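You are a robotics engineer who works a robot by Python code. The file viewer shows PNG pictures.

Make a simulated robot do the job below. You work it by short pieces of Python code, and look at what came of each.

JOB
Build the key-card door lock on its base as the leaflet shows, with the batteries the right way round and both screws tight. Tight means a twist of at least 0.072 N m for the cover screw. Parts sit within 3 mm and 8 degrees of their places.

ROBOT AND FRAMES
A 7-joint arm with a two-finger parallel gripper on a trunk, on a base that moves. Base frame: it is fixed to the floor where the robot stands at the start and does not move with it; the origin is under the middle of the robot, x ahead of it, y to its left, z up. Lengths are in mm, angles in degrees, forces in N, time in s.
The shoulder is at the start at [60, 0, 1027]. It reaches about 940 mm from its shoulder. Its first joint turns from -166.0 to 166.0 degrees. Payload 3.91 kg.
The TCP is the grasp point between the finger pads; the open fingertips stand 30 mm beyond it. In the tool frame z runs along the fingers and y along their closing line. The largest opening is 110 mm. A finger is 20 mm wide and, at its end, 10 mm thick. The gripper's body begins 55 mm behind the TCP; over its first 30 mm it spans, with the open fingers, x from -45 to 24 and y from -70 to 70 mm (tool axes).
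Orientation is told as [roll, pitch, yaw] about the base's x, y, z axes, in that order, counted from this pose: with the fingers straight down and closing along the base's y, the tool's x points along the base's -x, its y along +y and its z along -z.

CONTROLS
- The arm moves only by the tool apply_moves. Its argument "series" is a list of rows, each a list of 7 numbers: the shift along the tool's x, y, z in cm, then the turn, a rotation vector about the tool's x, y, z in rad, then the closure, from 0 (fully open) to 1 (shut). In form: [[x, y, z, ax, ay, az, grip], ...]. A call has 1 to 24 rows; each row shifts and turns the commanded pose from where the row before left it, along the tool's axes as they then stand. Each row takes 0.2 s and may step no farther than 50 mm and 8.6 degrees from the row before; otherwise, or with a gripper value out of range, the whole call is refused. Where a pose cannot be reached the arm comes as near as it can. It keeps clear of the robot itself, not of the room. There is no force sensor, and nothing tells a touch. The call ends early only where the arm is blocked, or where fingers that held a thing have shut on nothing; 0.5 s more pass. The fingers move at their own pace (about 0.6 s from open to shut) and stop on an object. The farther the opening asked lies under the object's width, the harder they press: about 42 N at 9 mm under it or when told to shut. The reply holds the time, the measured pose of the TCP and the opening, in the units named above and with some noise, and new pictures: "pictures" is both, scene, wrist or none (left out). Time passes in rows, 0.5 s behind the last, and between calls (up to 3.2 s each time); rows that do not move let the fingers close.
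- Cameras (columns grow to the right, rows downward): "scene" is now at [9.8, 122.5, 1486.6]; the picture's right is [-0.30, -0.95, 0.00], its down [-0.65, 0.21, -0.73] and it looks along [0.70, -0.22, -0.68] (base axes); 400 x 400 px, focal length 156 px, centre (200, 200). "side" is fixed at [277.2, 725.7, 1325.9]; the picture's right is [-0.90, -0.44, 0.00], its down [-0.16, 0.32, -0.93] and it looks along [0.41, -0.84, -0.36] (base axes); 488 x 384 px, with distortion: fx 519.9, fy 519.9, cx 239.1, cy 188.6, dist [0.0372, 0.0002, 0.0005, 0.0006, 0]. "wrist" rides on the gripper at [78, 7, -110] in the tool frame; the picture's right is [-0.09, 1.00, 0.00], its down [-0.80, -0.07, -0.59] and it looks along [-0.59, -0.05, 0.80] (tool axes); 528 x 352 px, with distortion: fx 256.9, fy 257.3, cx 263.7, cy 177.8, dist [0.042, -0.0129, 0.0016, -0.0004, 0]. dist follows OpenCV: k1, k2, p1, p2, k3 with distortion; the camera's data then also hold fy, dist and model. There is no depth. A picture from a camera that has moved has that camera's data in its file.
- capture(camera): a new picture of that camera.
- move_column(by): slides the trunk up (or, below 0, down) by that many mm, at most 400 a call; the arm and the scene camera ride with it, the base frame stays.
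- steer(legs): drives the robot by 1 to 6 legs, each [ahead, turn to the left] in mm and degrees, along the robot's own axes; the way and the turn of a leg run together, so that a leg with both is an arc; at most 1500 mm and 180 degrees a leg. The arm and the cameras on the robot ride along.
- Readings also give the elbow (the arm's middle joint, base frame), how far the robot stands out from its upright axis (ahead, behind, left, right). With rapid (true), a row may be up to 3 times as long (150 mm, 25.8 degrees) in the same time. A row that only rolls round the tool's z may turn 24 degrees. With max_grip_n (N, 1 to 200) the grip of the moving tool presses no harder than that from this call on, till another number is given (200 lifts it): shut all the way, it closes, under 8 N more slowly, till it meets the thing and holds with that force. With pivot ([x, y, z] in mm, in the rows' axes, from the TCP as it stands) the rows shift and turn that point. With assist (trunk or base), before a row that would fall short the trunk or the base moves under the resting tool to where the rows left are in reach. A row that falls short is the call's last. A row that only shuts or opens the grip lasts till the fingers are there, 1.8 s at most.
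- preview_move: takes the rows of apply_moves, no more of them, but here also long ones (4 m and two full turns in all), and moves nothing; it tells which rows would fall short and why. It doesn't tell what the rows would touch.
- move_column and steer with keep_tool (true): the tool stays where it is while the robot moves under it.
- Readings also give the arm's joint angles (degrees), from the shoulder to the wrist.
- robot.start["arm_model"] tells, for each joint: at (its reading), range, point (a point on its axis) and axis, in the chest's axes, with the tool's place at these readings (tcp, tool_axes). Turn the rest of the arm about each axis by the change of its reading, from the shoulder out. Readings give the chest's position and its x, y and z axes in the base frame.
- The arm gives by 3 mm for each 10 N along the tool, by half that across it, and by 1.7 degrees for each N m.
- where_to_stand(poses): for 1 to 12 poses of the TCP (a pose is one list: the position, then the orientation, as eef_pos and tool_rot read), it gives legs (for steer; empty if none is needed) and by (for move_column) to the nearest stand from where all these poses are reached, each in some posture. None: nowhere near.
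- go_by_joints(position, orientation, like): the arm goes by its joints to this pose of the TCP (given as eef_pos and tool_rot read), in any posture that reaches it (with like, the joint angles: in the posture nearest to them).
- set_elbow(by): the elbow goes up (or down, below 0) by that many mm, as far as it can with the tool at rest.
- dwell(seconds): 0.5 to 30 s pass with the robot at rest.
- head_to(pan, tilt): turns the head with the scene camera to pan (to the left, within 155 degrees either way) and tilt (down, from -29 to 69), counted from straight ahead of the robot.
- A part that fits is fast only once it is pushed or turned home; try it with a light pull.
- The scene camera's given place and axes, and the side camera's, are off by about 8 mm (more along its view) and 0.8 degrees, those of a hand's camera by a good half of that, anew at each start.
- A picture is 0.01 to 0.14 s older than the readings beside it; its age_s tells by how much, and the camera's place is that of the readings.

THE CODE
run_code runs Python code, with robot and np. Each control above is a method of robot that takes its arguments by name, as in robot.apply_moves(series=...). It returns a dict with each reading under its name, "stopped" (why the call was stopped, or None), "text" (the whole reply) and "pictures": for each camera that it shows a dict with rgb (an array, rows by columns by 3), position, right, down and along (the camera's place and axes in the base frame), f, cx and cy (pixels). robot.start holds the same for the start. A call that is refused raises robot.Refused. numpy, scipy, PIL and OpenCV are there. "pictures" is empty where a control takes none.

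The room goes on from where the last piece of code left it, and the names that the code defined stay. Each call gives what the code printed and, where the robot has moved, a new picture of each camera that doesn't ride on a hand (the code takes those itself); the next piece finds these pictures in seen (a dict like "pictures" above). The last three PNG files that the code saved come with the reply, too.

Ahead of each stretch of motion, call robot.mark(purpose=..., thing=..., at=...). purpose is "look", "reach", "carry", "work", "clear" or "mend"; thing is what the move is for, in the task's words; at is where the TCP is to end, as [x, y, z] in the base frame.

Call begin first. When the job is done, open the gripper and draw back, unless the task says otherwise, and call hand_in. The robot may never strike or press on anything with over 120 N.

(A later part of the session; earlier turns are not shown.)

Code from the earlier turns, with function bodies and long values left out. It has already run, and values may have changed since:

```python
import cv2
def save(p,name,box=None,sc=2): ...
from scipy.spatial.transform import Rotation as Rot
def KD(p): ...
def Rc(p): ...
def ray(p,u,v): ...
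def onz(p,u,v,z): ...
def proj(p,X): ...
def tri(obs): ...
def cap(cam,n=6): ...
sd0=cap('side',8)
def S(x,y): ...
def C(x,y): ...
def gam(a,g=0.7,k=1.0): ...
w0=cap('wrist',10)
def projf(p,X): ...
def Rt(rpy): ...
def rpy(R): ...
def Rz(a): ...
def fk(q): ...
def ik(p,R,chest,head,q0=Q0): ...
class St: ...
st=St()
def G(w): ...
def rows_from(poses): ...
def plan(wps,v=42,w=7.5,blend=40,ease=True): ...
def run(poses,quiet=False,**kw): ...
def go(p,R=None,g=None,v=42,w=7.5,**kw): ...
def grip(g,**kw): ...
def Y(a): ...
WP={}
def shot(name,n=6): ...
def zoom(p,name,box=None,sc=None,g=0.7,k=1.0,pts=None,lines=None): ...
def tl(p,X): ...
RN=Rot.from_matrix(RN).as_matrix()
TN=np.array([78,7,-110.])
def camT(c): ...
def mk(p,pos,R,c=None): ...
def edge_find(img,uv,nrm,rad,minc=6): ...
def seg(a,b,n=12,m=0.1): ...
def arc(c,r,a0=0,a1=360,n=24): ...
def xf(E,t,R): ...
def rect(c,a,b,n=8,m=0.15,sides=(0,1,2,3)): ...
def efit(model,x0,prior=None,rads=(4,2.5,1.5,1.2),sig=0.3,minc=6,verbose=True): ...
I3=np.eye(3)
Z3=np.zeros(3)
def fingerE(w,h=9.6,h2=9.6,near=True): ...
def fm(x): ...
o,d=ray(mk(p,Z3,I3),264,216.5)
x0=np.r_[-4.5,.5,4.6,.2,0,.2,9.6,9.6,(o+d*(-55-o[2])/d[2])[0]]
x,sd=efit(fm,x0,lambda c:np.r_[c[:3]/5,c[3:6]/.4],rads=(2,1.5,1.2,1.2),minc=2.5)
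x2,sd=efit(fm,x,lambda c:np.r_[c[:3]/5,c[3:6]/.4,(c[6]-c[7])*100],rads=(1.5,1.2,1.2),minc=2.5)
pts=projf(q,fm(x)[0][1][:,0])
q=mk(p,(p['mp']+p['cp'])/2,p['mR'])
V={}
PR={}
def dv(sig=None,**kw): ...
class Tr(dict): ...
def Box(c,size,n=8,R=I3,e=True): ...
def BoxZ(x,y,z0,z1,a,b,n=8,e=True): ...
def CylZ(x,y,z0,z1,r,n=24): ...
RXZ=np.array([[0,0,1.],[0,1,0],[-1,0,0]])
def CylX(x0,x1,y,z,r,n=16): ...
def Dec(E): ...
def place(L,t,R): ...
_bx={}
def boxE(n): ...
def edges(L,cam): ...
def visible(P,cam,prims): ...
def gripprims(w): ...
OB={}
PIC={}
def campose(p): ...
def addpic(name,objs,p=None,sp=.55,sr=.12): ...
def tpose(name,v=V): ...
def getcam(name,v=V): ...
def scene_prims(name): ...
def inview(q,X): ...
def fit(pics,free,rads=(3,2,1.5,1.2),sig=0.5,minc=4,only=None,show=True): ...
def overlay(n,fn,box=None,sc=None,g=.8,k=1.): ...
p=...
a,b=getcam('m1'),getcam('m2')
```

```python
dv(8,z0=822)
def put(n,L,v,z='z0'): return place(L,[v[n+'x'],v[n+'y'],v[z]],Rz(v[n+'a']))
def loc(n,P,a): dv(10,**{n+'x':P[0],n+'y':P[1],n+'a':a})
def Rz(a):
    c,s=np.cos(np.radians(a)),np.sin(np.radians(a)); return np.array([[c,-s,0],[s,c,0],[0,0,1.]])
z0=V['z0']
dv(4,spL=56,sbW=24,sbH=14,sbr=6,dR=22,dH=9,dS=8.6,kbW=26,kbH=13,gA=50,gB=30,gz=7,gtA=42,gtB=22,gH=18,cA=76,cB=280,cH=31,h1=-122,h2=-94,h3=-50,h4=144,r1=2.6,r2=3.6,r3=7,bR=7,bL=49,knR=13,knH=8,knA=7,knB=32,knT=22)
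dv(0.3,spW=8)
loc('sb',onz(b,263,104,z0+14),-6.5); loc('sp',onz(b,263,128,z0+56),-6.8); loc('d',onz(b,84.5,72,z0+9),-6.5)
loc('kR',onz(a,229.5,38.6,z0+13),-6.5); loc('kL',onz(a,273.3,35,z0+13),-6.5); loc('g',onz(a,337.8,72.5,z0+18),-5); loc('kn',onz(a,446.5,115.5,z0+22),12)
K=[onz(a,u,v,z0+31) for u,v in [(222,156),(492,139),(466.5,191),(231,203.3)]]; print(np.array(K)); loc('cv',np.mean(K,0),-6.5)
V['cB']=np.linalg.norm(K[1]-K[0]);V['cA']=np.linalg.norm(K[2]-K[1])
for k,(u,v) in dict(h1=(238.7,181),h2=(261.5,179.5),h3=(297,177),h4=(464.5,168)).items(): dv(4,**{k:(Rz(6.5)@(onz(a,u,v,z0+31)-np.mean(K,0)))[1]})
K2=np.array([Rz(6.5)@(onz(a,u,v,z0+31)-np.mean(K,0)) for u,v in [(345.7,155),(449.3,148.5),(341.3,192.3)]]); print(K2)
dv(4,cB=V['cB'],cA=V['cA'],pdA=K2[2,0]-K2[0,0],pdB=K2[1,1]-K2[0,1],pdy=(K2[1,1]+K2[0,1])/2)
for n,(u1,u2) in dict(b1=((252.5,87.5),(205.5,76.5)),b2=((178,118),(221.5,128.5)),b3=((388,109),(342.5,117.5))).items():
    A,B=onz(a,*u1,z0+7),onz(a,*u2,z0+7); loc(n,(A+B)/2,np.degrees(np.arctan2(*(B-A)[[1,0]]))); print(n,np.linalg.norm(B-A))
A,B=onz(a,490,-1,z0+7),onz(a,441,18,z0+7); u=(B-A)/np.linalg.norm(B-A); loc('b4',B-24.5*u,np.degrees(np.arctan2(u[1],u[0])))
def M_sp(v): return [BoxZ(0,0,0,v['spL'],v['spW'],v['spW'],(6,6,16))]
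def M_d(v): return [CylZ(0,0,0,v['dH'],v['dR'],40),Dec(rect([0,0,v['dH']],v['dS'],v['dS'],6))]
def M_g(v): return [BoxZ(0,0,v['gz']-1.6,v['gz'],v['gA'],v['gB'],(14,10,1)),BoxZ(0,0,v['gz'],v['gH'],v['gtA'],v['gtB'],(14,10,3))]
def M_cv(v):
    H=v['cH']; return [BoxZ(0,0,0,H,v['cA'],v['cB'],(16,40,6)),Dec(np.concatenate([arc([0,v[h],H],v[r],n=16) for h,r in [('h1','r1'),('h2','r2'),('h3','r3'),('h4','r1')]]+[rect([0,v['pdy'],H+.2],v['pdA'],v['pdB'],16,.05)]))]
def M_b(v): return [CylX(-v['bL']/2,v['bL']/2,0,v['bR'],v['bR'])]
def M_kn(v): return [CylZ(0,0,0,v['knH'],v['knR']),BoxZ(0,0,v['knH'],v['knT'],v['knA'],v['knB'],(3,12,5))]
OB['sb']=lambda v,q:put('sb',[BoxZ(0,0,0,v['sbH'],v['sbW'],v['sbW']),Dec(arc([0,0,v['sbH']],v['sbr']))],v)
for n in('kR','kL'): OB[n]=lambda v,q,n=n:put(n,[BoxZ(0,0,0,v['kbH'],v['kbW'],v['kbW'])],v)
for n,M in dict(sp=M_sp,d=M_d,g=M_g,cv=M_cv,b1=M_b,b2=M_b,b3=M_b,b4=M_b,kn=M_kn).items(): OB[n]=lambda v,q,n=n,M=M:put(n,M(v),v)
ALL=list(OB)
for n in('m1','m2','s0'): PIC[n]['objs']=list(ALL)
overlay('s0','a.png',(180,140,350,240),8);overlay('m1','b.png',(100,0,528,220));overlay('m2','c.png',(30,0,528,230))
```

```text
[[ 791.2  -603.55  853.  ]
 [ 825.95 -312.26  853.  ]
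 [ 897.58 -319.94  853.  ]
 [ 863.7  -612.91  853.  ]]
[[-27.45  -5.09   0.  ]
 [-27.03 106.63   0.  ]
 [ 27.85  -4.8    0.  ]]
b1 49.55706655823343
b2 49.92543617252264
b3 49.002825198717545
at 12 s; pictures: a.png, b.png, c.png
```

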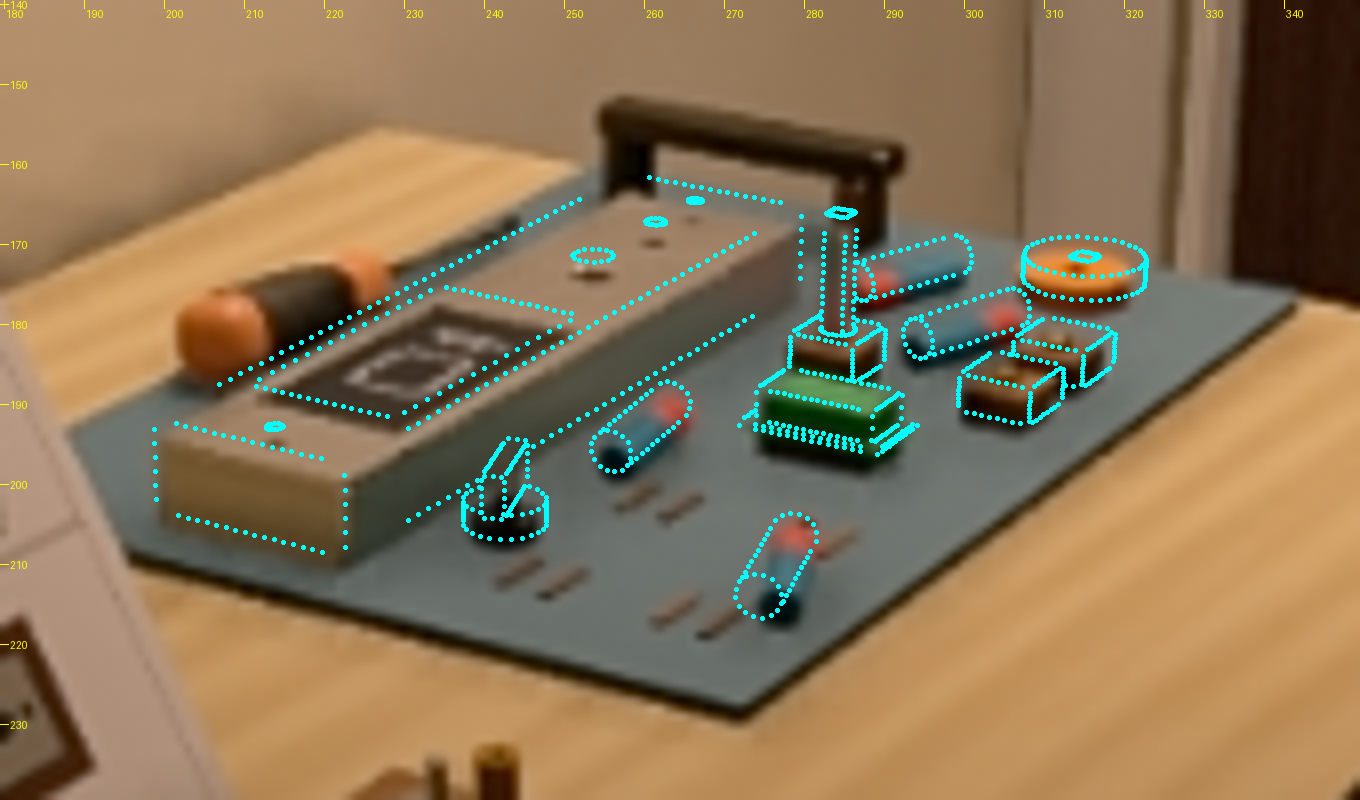

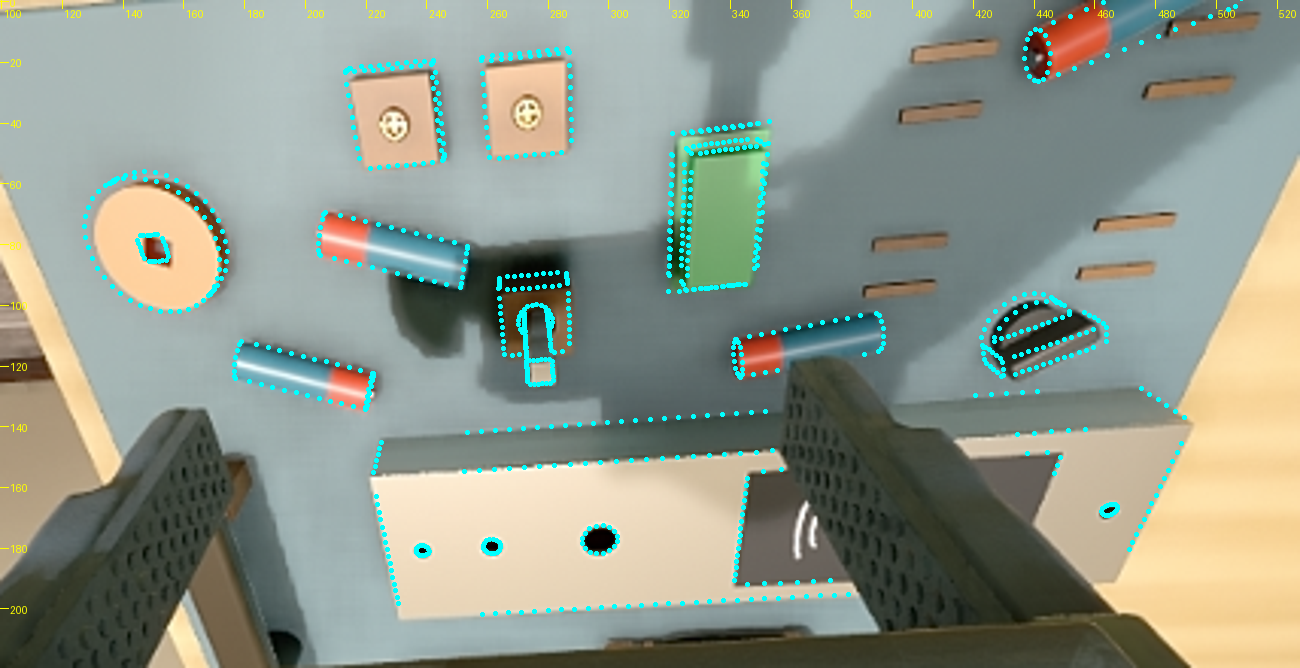

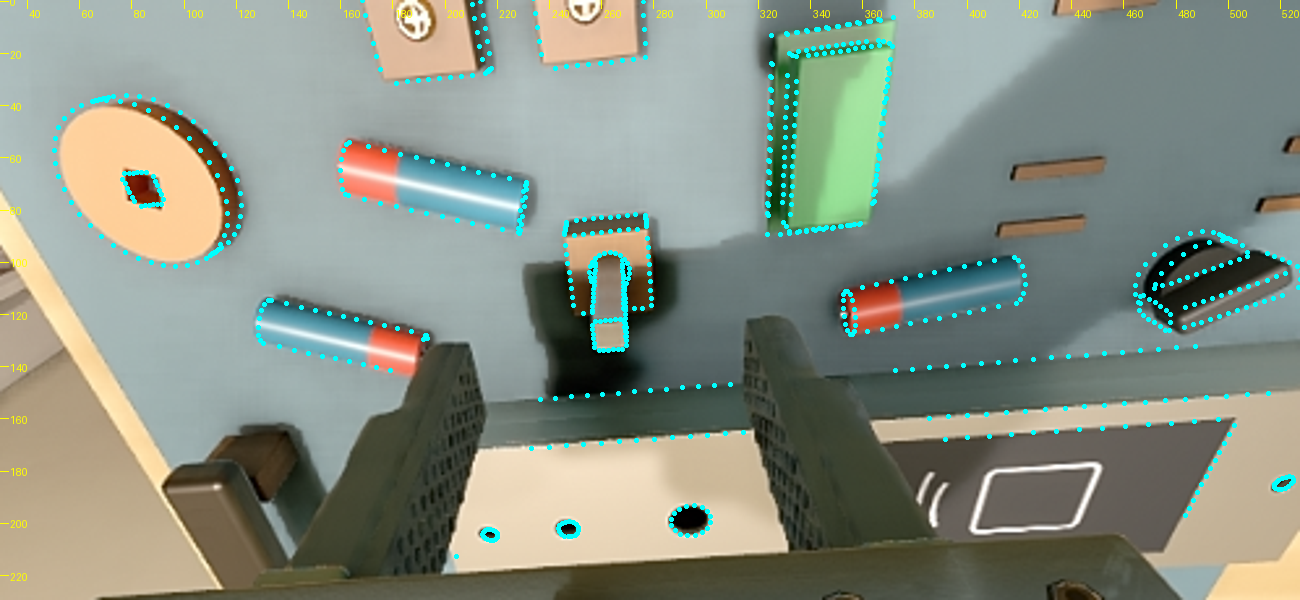

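```python
import time
OB['fing']=lambda v,q:place([BoxZ(0,s*(q['open']/2+4.5),-20,30,19.2,9,(8,4,12)) for s in(1,-1)]+[BoxZ(0,s*(q['open']/2+9),-55,8,19.0,17.8,e=False) for s in(1,-1)]+[BoxZ(-10,0,-85,-54,68,142,e=False)],q['tp'],q['tR'])
def sideshot(name,tool,objs):
    p=cap('side',8); del p['all']; addpic(name,objs,p); PIC[name]['tool']=tool
sideshot('sm2','m2',['fing'])
V['sd2']=4;V['dR']=20.3;V['kbW']=24;V['knR']=12;V['knB']=29
t=time.time()
fit(['m1','m2','s0'],lambda k:True); print(time.time()-t)
overlay('s0','a.png',(180,140,350,240),8);overlay('sm2','b.png',(250,110,330,200));overlay('m2','c.png',(30,0,528,230))
```

```text
m1/sb:66,0.16 m1/kR:71,0.27 m1/kL:57,0.14 m1/sp:46,0.23 m1/d:103,0.08 m1/g:147,0.21 m1/cv:216,0.09 m1/b1:38,0.14 m1/b2:41,0.19 m1/b3:36,0.18 m1/b4:25,0.29 m1/kn:88,0.16 m2/sb:71,0.13 m2/kR:29,0.17 m2/kL:16,0.08 m2/sp:60,0.22 m2/d:100,0.09 m2/g:151,0.18 m2/cv:150,0.08 m2/b1:44,0.20 m2/b2:29,0.14 m2/b3:44,0.18 m2/kn:87,0.13 s0/sb:61,0.37 s0/kR:55,0.16 s0/kL:62,0.17 s0/sp:59,0.33 s0/d:101,0.17 s0/g:129,0.31 s0/cv:307,0.18 s0/b1:41,0.19 s0/b2:32,0.11 s0/b3:41,0.30 s0/b4:45,0.27 s0/kn:117,0.30
b1a=-113.48(0.31) b1x=718.00(0.79) b1y=-576.25(0.81) b2a=63.25(0.43) b2x=756.28(0.91) b2y=-622.49(0.98) b3a=-89.05(0.34) b3x=779.72(0.94) b3y=-439.07(0.85) b4a=-73.90(0.60) b4x=695.17(0.88) b4y=-352.55(1.12) bL=48.67(0.27) bR=7.03(0.05) c0=-4.68(0.49) c1=0.99(0.49) c2=4.34(0.50) c3=0.35(0.10) c4=-0.03(0.11) c5=0.19(0.14) cA=72.54(0.40) cB=293.56(1.45) cH=29.78(0.21) cva=-6.64(0.17) cvx=843.53(1.16) cvy=-462.70(0.93) dH=10.68(0.24) dR=20.16(0.12) dS=8.72(0.14) da=-27.10(1.82) dx=702.46(0.84) dy=-654.51(1.09) gA=46.95(0.30) gB=29.15(0.22) gH=21.63(0.44) ga=-6.54(0.24) gtA=39.17(0.24) gtB=20.96(0.16) gx=726.43(0.79) gy=-469.42(0.76) gz=9.67(0.48) h1=-131.82(0.68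) h2=-103.64(0.55) h3=-60.38(0.37) h4=131.73(0.68) kLa=-6.65(0.57) kLx=684.59(0.74) kLy=-525.16(0.72) kRa=-6.57(0.59) kRx=680.01(0.75) kRy=-564.93(0.78) kbH=13.29(0.46) kbW=23.38(0.16) knA=7.20(0.15) knB=27.03(0.20) knH=8.09(0.23) knR=11.25(0.13) knT=20.98(0.25) kna=24.91(0.61) knx=792.76(1.05) kny=-359.22(1.13) m1_0=-0.21(0.41) m1_1=-0.17(0.40) m1_2=-0.03(0.44) m1_3=-0.02(0.09) m1_4=0.05(0.09) m1_5=-0.02(0.08) m2_0=0.24(0.41) m2_1=0.16(0.40) m2_2=0.02(0.44) m2_3=0.02(0.08) m2_4=-0.01(0.09) m2_5=0.04(0.08) pdA=55.76(0.39) pdB=110.53(0.60) pdy=50.40(0.31) r1=2.97(0.09) r2=3.86(0.12) r3=6.85(0.11) sbH=15.77(0.43) sbW=23.96(0.18) sba=-6.81(0.48) sbr=6.26(0.09) sbx=749.56(0.85) sby=-532.67(0.75) sd0=3.00(4.71) sd1=7.03(6.29) sd2=0.61(3.62) sd3=-0.31(0.09) sd4=-0.18(0.14) sd5=-0.32(0.18) spL=56.96(1.24) spW=7.70(0.12) spa=-5.65(1.30) spx=749.36(0.98) spy=-532.60(0.73) z0=824.31(1.39)
0.7336702346801758
at 12 s; pictures: a.png, b.png, c.png
```

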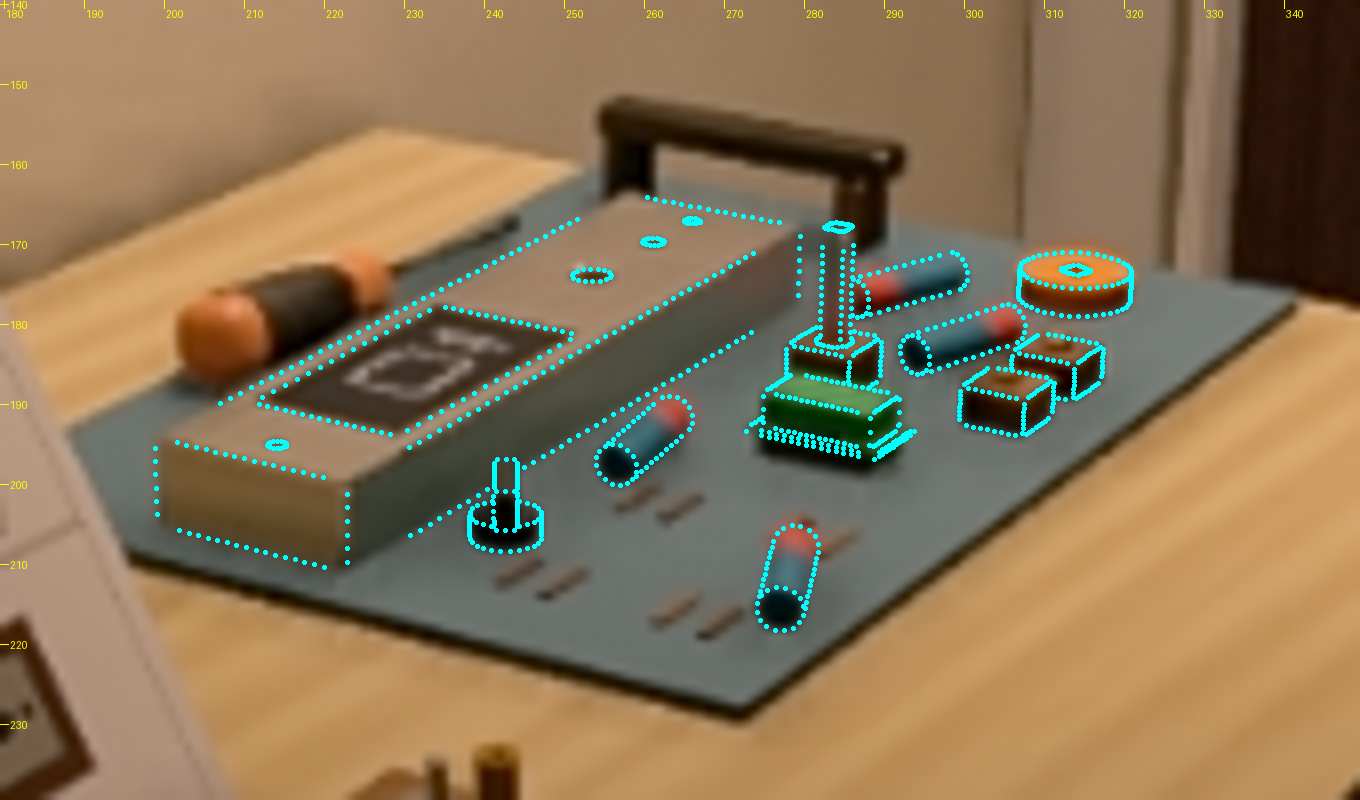

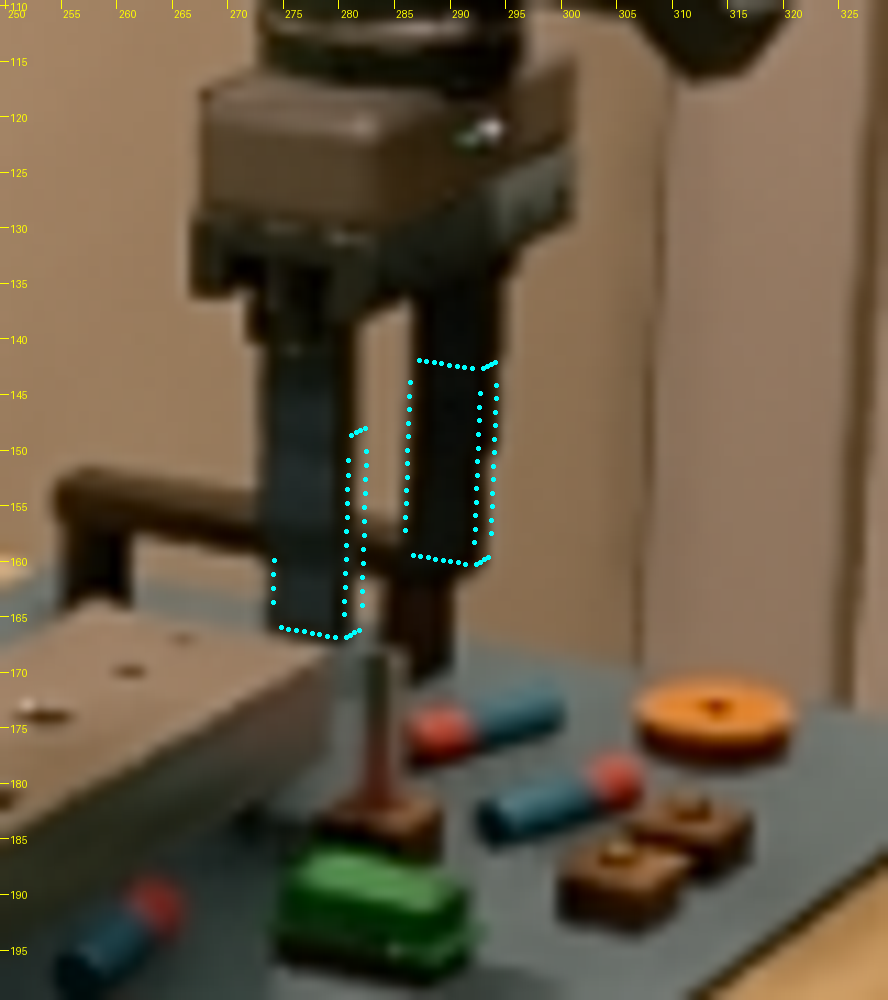

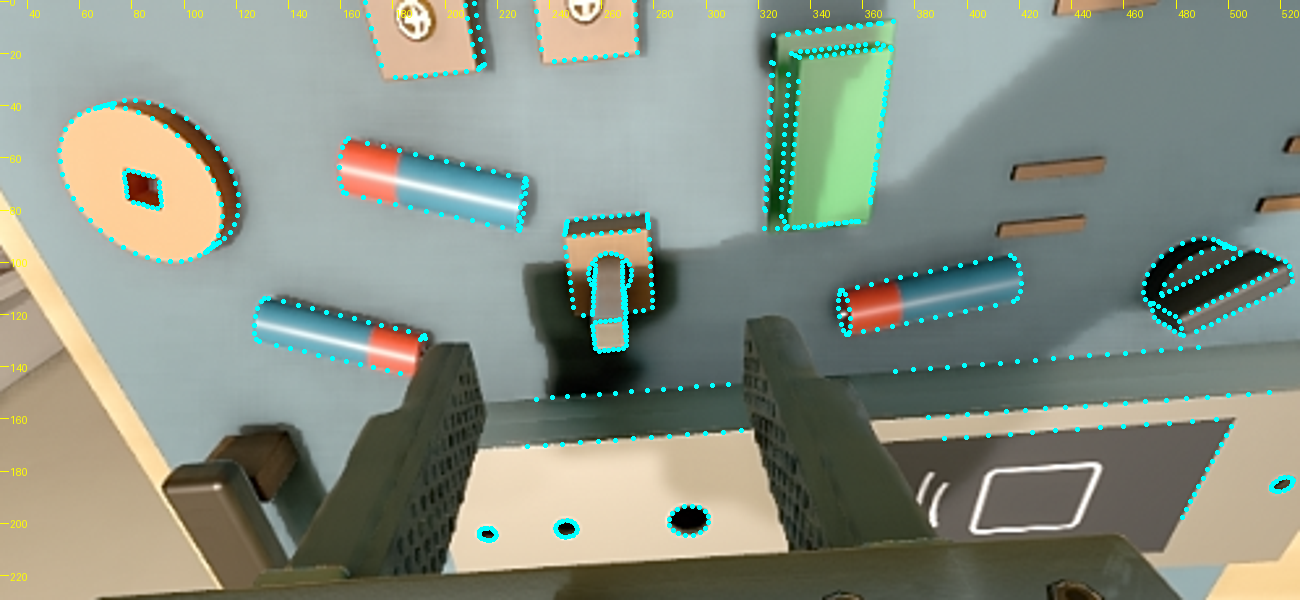

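```python
def fingobj(v,q):
    w=q['open']/2; E=[]
    for s in(1,-1):
        for y in(w,w+8.5):
            E+=[seg([9.5,s*y,8],[9.5,s*y,30],8),seg([-9.5,s*y,8],[-9.5,s*y,30],8),seg([9.5,s*y,30],[-9.5,s*y,30],8,.2)]
    return place([Dec(np.concatenate(E))]+[BoxZ(0,s*(w+4.25),-55,30,19,8.5,e=False) for s in(1,-1)]+[BoxZ(0,s*(w+7),-55,7,18,14,e=False) for s in(1,-1)]+[BoxZ(-10,0,-85,-54,68,142,e=False)],q['tp'],q['tR'])
OB['fing']=fingobj
fit(['m1','m2','s0','sm2'],lambda k:True,rads=(2,1.5,1.2),show=False)
print({k:round(V[k],2) for k in 'z0 spx spy spa spL spW sbx sby cB dR c0 c1 c2 c3 c4 c5'.split()}, tpose('m2')[0])
off=tpose('m2')[0]-WP['m2']['cp']
T=np.array([V['spx'],V['spy'],V['z0']+V['spL']+12])
robot.mark(purpose='reach',thing='spindle',at=T.tolist())
RC=Rot.from_rotvec(np.radians([-0.03,-0.28,-0.25])).as_matrix()
def Y(a): return RC@Rt([0,0,a])
ps=plan([(T-off,Y(-6.6),G(24))],v=15); ps.append((ps[-1][0],ps[-1][1],1.0))
run(ps)
p=shot('m3'); addpic('m3',[o for o in ALL]); sideshot('sm3','m3',['fing'])
fit(['m3'],['m3_*']); overlay('m3','a.png',(0,0,528,240)); overlay('sm3','b.png',(250,120,330,200))
```

```text
{'z0': np.float64(825.71), 'spx': np.float64(748.56), 'spy': np.float64(-532.77), 'spa': np.float64(-5.74), 'spL': np.float64(56.79), 'spW': np.float64(7.67), 'sbx': np.float64(748.79), 'sby': np.float64(-532.85), 'cB': np.float64(292.0), 'dR': np.float64(20.05), 'c0': np.float64(-4.45), 'c1': np.float64(0.81), 'c2': np.float64(4.13), 'c3': np.float64(0.37), 'c4': np.float64(-0.01), 'c5': np.float64(0.22)} [ 750.87 -532.94  926.12]
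t 13.2 pos [747.5, -531.9, 894.9] rot [0.0, -0.2, -7.0] open 6.8 err [-0.19  0.93  1.52] [ 0.01  0.08 -0.15] q [-2.6, 36.3, -31.2, 103.7, 24.9, 46.8, -38.4] chest z 1025.9
m3/sb:48,0.29 m3/kR:33,0.28 m3/kL:21,0.09 m3/sp:11,0.59 m3/d:101,0.15 m3/g:128,0.20 m3/cv:78,0.09 m3/b1:41,0.22 m3/b2:41,0.21 m3/b3:45,0.20 m3/kn:40,0.16
m3_0=-0.77(0.07) m3_1=0.10(0.05) m3_2=0.48(0.04) m3_3=0.10(0.03) m3_4=-0.07(0.06) m3_5=0.05(0.01)
at 13 s; pictures: scene, side, a.png, b.png
```

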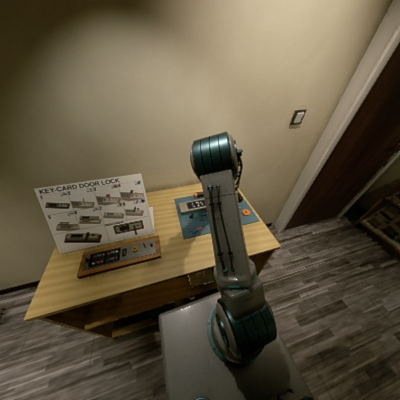

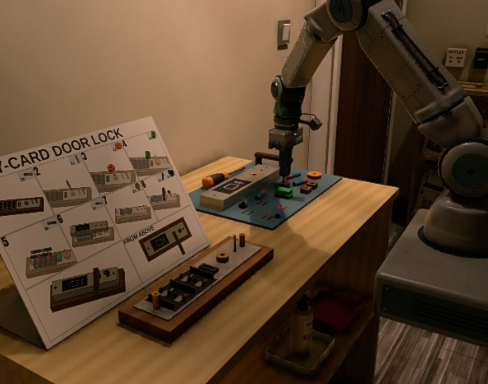

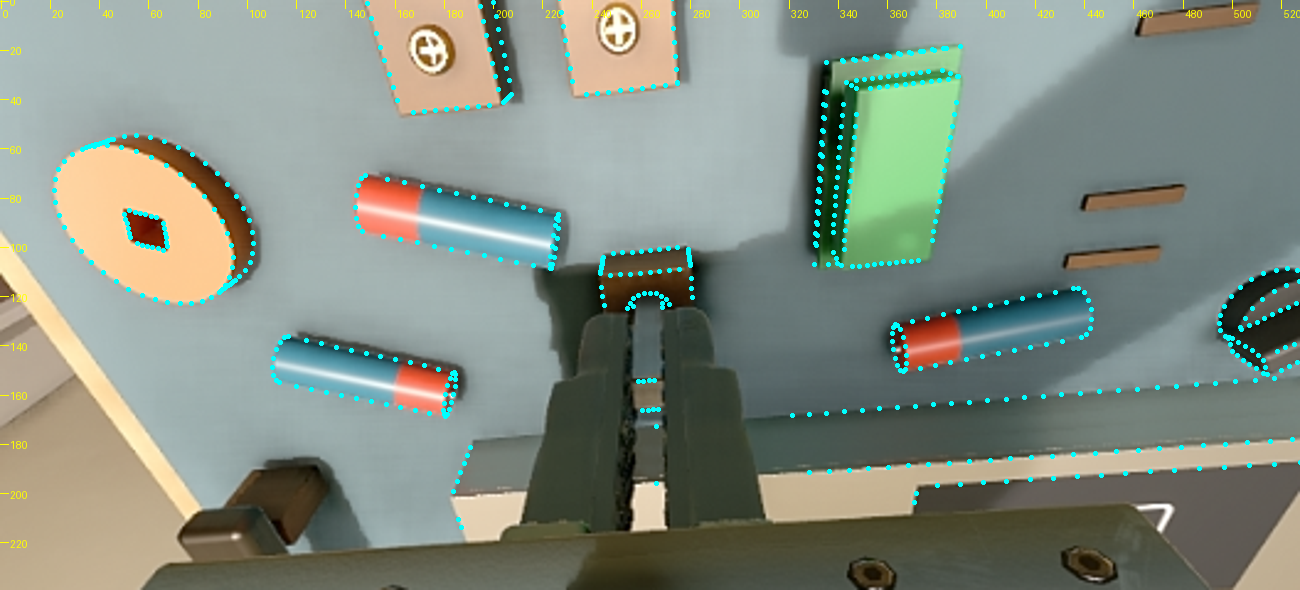

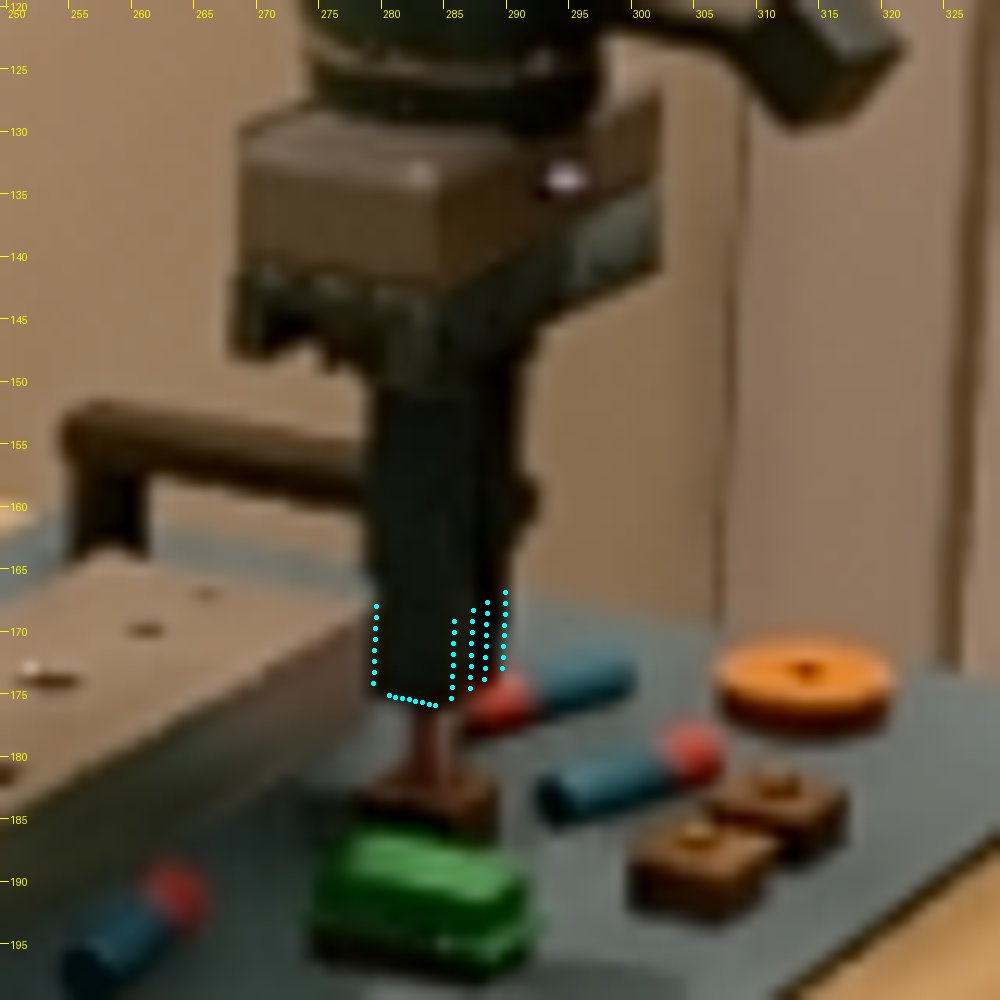

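```python
fit(['m1','m2','m3','s0','sm2','sm3'],lambda k:True,rads=(2,1.5,1.2),show=False)
def pv(s): print(' '.join('%s=%.2f'%(k,V[k]) for k in s.split()))
pv('z0 spx spy spa spL spW sbx sby cB dR da c0 c1 c2 c3 c4 c5')
def offs(n): 
    t,R=tpose(n); print(n,'true',t,rpy(R),'minus cmd',t-WP[n]['cp'],np.degrees(Rot.from_matrix(R@WP[n]['cR'].T).as_rotvec()))
for n in('m1','m2','m3'): offs(n)
q=getcam('s0'); B8=lambda x,y:(110+x/8-.5,220+y/8-.5)
zt=V['z0']-3
for n,(x,y),z in [('FLb',(483,992),zt),('FLt',(478,895),zt+22),('FRb',(1305,303),zt),('FRt',(1310,232),zt+22),('BLt',(68,728),zt+22),('BRt',(955,127),zt+22),('hub',(899,277),zt+36)]: print(n,onz(q,*B8(x,y),z))
HUB=onz(q,*B8(899,277),zt+36)
def hold(name,M,src,pic,z='z0',sp=1.0,sr=1.0):
    """object 'name' rides with the tool, as it stood in picture pic"""
    t,R=tpose(pic); t0=R.T@(np.array([V[src+'x'],V[src+'y'],V[z]])-t); Rr=R.T@Rz(V[src+'a'])
    dv(sp,**{name+'_%d'%i:t0[i] for i in range(3)}); dv(sr,**{name+'_%d'%i:0 for i in range(3,6)}); PR[name+'_2']=(t0[2],0.2)
    HR[name]=Rr
    OB[name]=lambda v,q:place(place(M(v),*inhand(name,v)),q['tp'],q['tR'])
HR={}
def inhand(name,v=V):
    d=np.array([v[name+'_%d'%i] for i in range(6)]); return d[:3],cv2.Rodrigues(np.radians(d[3:]))[0]@HR[name]
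hold('Hsp',M_sp,'sp','m3'); print(inhand('Hsp'))
robot.mark(purpose='carry',thing='spindle',at=[HUB[0],HUB[1],917])
run(plan([(st.p+[0,0,85],None,None),([HUB[0]-5,HUB[1]-70,985],Y(-6.6),None)],blend=45))
p=shot('h1'); zoom(p,'a.png',(0,0,528,240),2.6,g=0.9)
```

```text
z0=825.82 spx=749.12 spy=-533.03 spa=-6.37 spL=55.37 spW=7.83 sbx=748.85 sby=-533.05 cB=291.73 dR=20.02 da=-27.70 c0=-4.29 c1=0.68 c2=4.00 c3=0.37 c4=-0.02 c5=0.23
m1 true [ 719.79 -539.85  999.78] [-0.18  0.32 -5.86] minus cmd [-0.21  0.15 -0.22] [-0.14  0.34  0.14]
m2 true [ 751.14 -532.98  926.  ] [ 0.13  0.25 -6.47] minus cmd [1.14 0.02 1.  ] [0.16 0.24 0.33]
m3 true [ 747.2  -532.3   894.33] [ 0.03 -0.17 -6.98] minus cmd [-0.49  0.53  0.95] [ 0.04  0.1  -0.13]
FLb [664.08 172.34 822.82]
FLt [664.03 172.35 844.82]
FRb [ 626.25 -151.88  822.82]
FRt [ 624.17 -148.82  844.82]
BLt [769.02 160.94 844.82]
BRt [ 731.75 -164.25  844.82]
hub [693.96 -59.34 858.82]
(array([-1.79, -0.54, 68.51]), array([[-1.  ,  0.01, -0.  ],
       [ 0.01,  1.  ,  0.  ],
       [ 0.  ,  0.  , -1.  ]]))
t 16.6 pos [688.5, -129.0, 986.4] rot [0.0, -0.2, -7.1] open 6.8 err [-0.46  0.34  1.4 ] [ 0.01  0.08 -0.25] q [-55.1, 18.6, -30.3, 112.2, 11.6, 52.1, 21.7] chest z 1026.3
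at 17 s; pictures: scene, side, a.png
```

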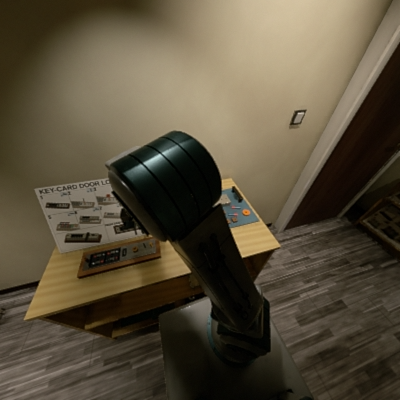

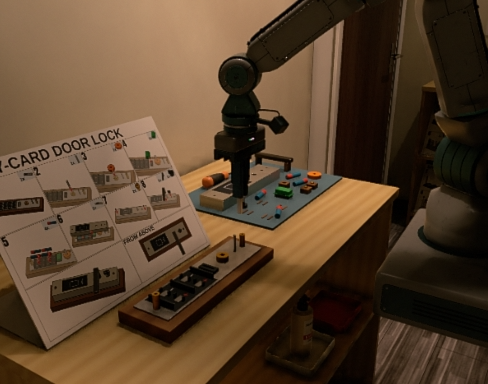

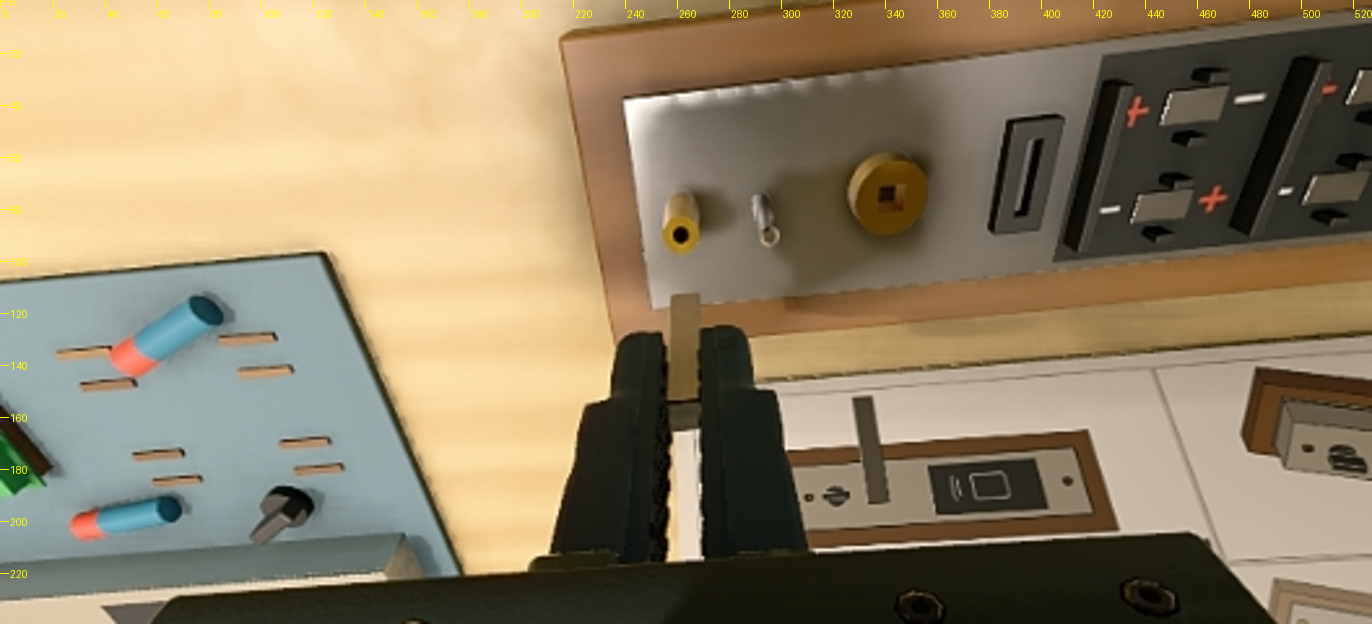

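```python
st.off=np.array([0,0.2,0.7])
addpic('h1',['b3','b4','kn','cv','Hsp']); 
zoom(p,'a.png',(290,140,528,225),5.6,g=1.0)
zoom(p,'b.png',(370,0,528,115),8.5,g=0.7)
zoom(p,'c.png',(230,30,370,175),7,g=0.8)
q=getcam('h1'); zp=zt+24
BC=onz(q,342.6,75.2,zp+12); print(BC)
def bl(u,v,z): return Rz(6.6)@(onz(q,u,v,z)-BC)
for n,u,v,z in [('wood',215,16,zt+22),('pl',239.5,38,zp),('pl',250.5,118.5,zp),('post',261.5,90,zp+28),('pin',295.5,90.5,zp+38),('sock',386.5,46,zp+6),('sock',409,44,zp+6),('sock',400.5,88.5,zp+6),('sock',382,89.5,zp+6),('tray',423,21.5,zp+1),('tray',405,100,zp+1)]: print(n,bl(u,v,z))
```

```text
[692.38 -60.83 858.82]
wood [ -52.53 -103.01  -14.  ]
pl [-35.49 -85.57 -12.  ]
pl [ 36.56 -85.96 -12.  ]
post [  0.21 -70.43  16.  ]
pin [  0.12 -42.94  26.  ]
sock [-17.7   35.43  -6.  ]
sock [-17.16  53.33  -6.  ]
sock [19.2  54.49 -6.  ]
sock [18.32 38.15 -6.  ]
tray [-31.38  62.78 -11.  ]
tray [ 32.65  63.45 -11.  ]
at 17 s; pictures: a.png, b.png, c.png
```

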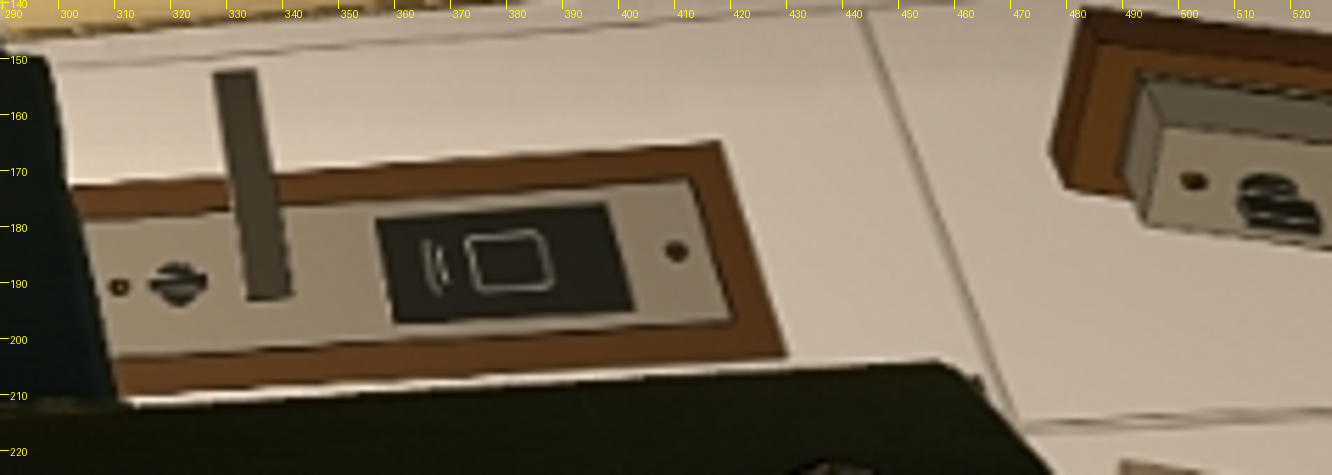

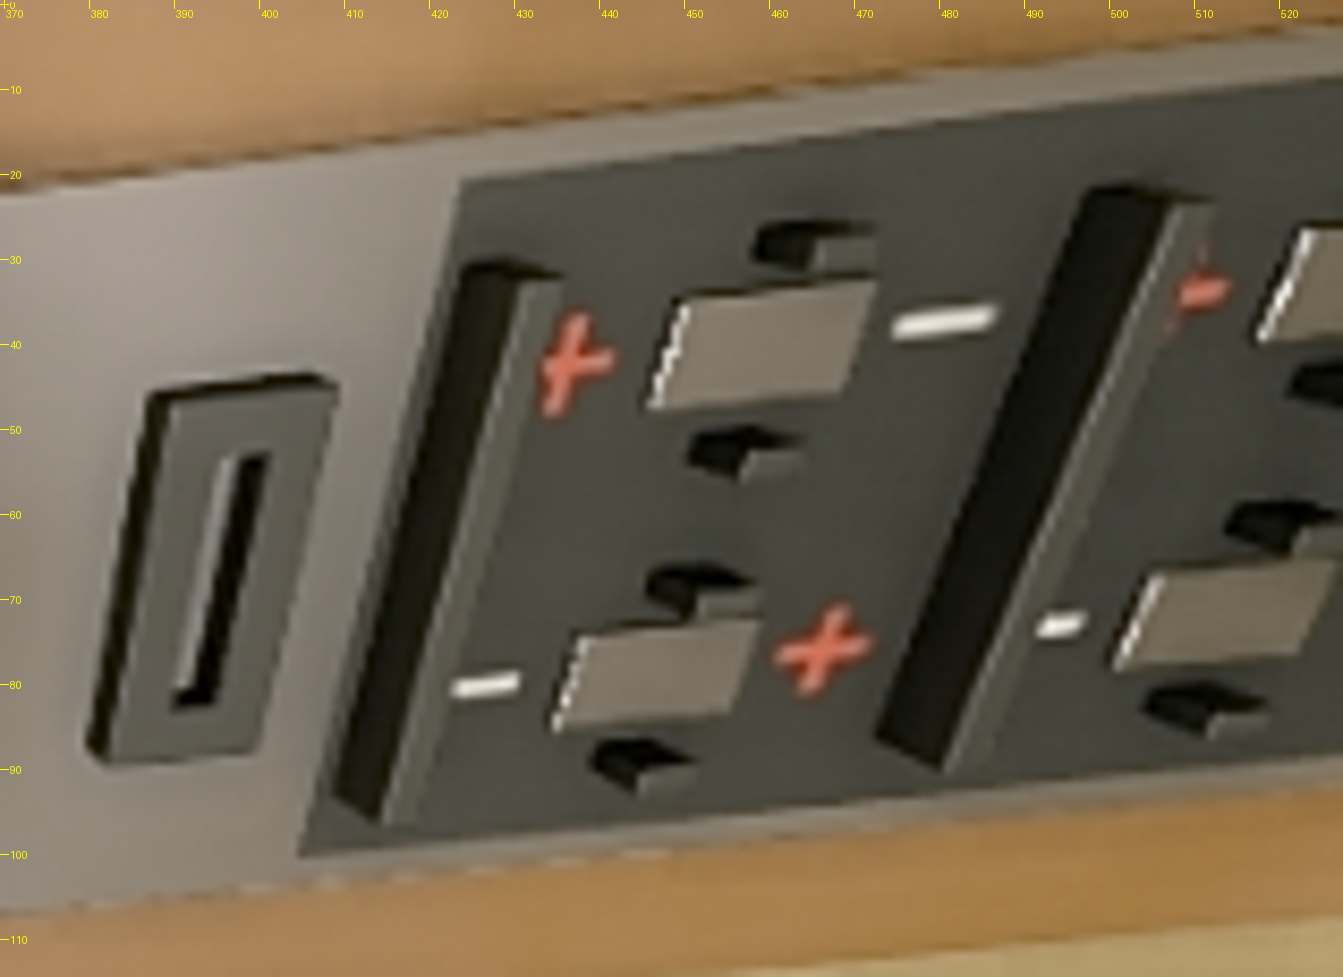

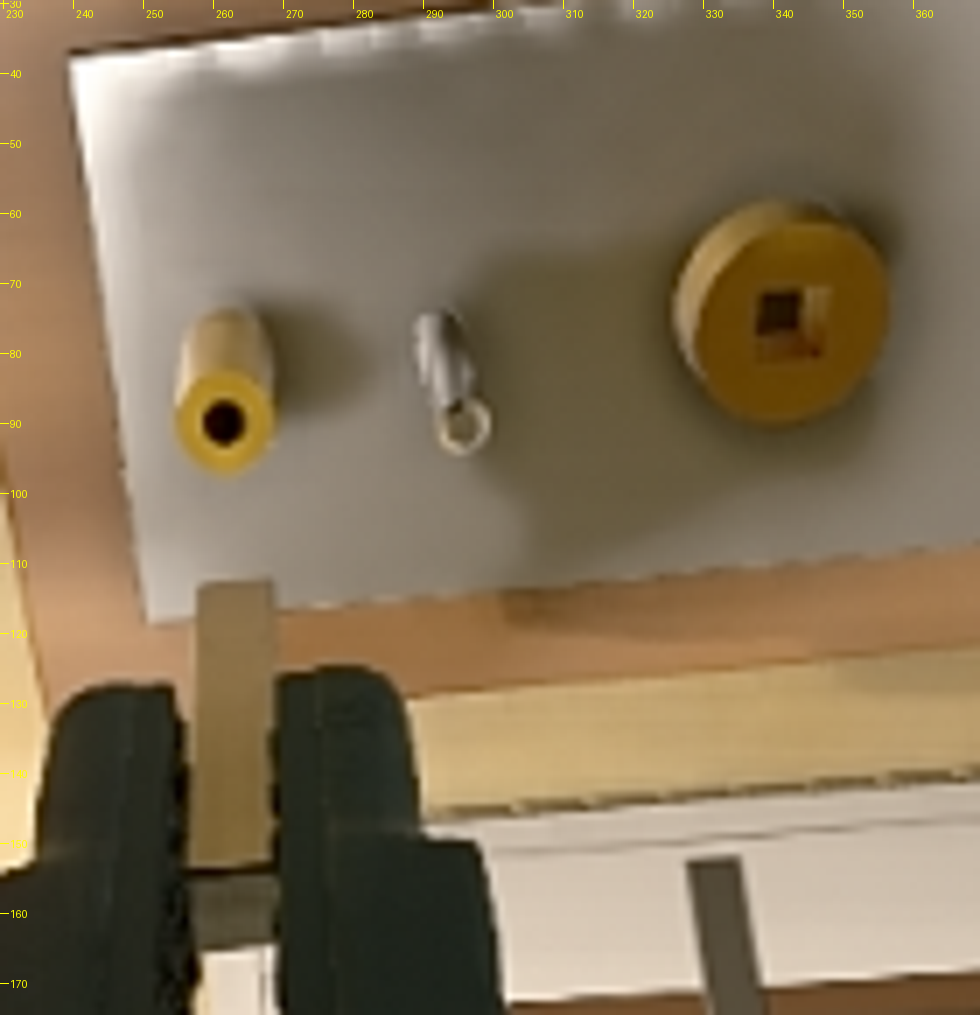

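```python
for n,u,v,z in [('w1',431,32.5,zp+12),('w1',435.5,32,zp+12),('w1',414.5,96.3,zp+12),('w2',508.5,23.5,zp+12),('w2',480.5,90,zp+12),('pad',449.8,34.3,zp+1),('pad',472.7,32,zp+1),('pad',445.5,47.7,zp+1),('pad2',438,74.3,zp+1),('pad2',455,83,zp+1),('clip',469,29.7,zp+9),('clip',460.3,54.3,zp+9),('clip',455,70.3,zp+9),('clip',448,91.3,zp+9),('slot',395.5,53.3,zp+6),('slot',394.7,82.7,zp+6)]: print(n,bl(u,v,z))
dv(6,zp=zp); loc('B',BC,-6.6)
dv(3,wA=105,wB=326,wH=22,wy=60,plA=72,plB=291,hubR=12,hubH=11,hubS=8.6,poy=-70.5,poy2=190.6,poR=5.5,poH=28,pir=2.6,piy=-43,piH=38,soy=45.7,soA=36,soB=16.3,soH=6,slA=25,slB=4.6,trA=64,trB=116,try0=120.5,waA=50,waT=3,waH=12,waD=54,rowX=15,padA=10,padB=18,clX=9.3,clA=3,clB=6,clH=9,phr=2.3)
dv(.5,plT=1.6,trH=0.6)
def M_base(v):
    L=[BoxZ(0,v['wy'],-v['plT']-v['wH'],-v['plT'],v['wA'],v['wB'],(10,24,3)),Dec(rect([0,v['wy'],0],v['plA'],v['plB'],30,.03)),
       CylZ(0,0,0,v['hubH'],v['hubR'],32),Dec(rect([0,0,v['hubH']],v['hubS'],v['hubS'],6)),CylZ(0,v['piy'],0,v['piH'],v['pir'],12)]
    for k in('poy','poy2'): L+=[CylZ(0,v[k],0,v['poH'],v['poR'],20),Dec(arc([0,v[k],v['poH']],v['phr'],n=12))]
    L+=[BoxZ(0,v['soy'],0,v['soH'],v['soA'],v['soB'],(14,8,2)),Dec(rect([0,v['soy'],v['soH']],v['slA'],v['slB'],6))]
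    return L
def M_tray(v):
    L=[Dec(rect([0,v['try0'],v['trH']],v['trA'],v['trB'],20,.04))]
    for i in(-1,0,1): L+=[BoxZ(0,v['try0']+i*v['waD'],0,v['waH'],v['waA'],v['waT'],(12,2,4))]
    for s in(1,-1):
        for j in(.5,-.5):
            y=v['try0']+j*v['waD']; L+=[Dec(rect([s*v['rowX'],y,v['trH']+.3],v['padA'],v['padB'],6))]
            for t in(1,-1): L+=[BoxZ(s*v['rowX']+t*v['clX'],y,0,v['clH'],v['clA'],v['clB'],(2,3,3))]
    return L
OB['base']=lambda v,q:put('B',M_base(v),v,'zp'); OB['tray']=lambda v,q:put('B',M_tray(v),v,'zp')
PIC['h1']['objs']+=['base','tray']; PIC['s0']['objs']+=['base','tray']
sideshot('sh1','h1',['fing','Hsp'])
fit(['m1','m2','m3','s0','sm2','sm3','h1','sh1'],lambda k:True,rads=(2.5,2,1.5,1.2),show=False)
BP='zp Bx By Ba wA wB wH wy plA plB hubR hubH hubS poy poy2 poR poH pir piy piH soy soA soB soH slA slB trA trB try0 waA waT waH waD rowX clX clH'
pv(BP); pv('z0 c0 c1 c2 c3 c4 c5 spL Hsp_0 Hsp_1 Hsp_2 Hsp_3 Hsp_4 Hsp_5'); offs('h1')
overlay('h1','a.png',(210,0,528,180)); overlay('s0','b.png',(110,220,280,350)); overlay('sh1','c.png',(205,150,275,270))
```

```text
w1 [-24.84  65.38   0.  ]
w1 [-24.8   68.72   0.  ]
w1 [25.46 65.47  0.  ]
w2 [-24.58 121.46   0.  ]
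w2 [ 25.88 120.7    0.  ]
pad [-19.68  86.74 -11.  ]
pad [-19.33 104.39 -11.  ]
pad [ -9.78  86.51 -11.  ]
pad2 [ 11.78  86.91 -11.  ]
pad2 [ 21.31 104.27 -11.  ]
clip [-22.95  95.57  -3.  ]
clip [-5.28 95.21 -3.  ]
clip [ 7.29 95.26 -3.  ]
clip [25.23 95.28 -3.  ]
slot [-11.24  43.91  -6.  ]
slot [13.36 48.26 -6.  ]
zp=846.58 Bx=693.12 By=-61.10 Ba=-6.71 wA=107.99 wB=328.00 wH=22.80 wy=59.85 plA=72.43 plB=291.47 hubR=11.87 hubH=11.92 hubS=8.49 poy=-70.63 poy2=190.64 poR=5.88 poH=26.72 pir=2.52 piy=-42.54 piH=34.25 soy=45.76 soA=35.32 soB=15.69 soH=6.82 slA=24.38 slB=4.78 trA=65.20 trB=120.23 try0=123.31 waA=51.06 waT=3.88 waH=11.14 waD=55.68 rowX=15.40 clX=8.92 clH=8.80
z0=825.92 c0=-4.11 c1=0.33 c2=4.13 c3=0.37 c4=-0.02 c5=0.19 spL=55.60 Hsp_0=-1.20 Hsp_1=-0.68 Hsp_2=68.44 Hsp_3=0.48 Hsp_4=-0.10 Hsp_5=0.01
h1 true [ 688.86 -129.32  986.34] [-0.03 -0.24 -7.06] minus cmd [-0.1   0.02  1.34] [-0.02  0.05 -0.21]
at 17 s; pictures: a.png, b.png, c.png
```

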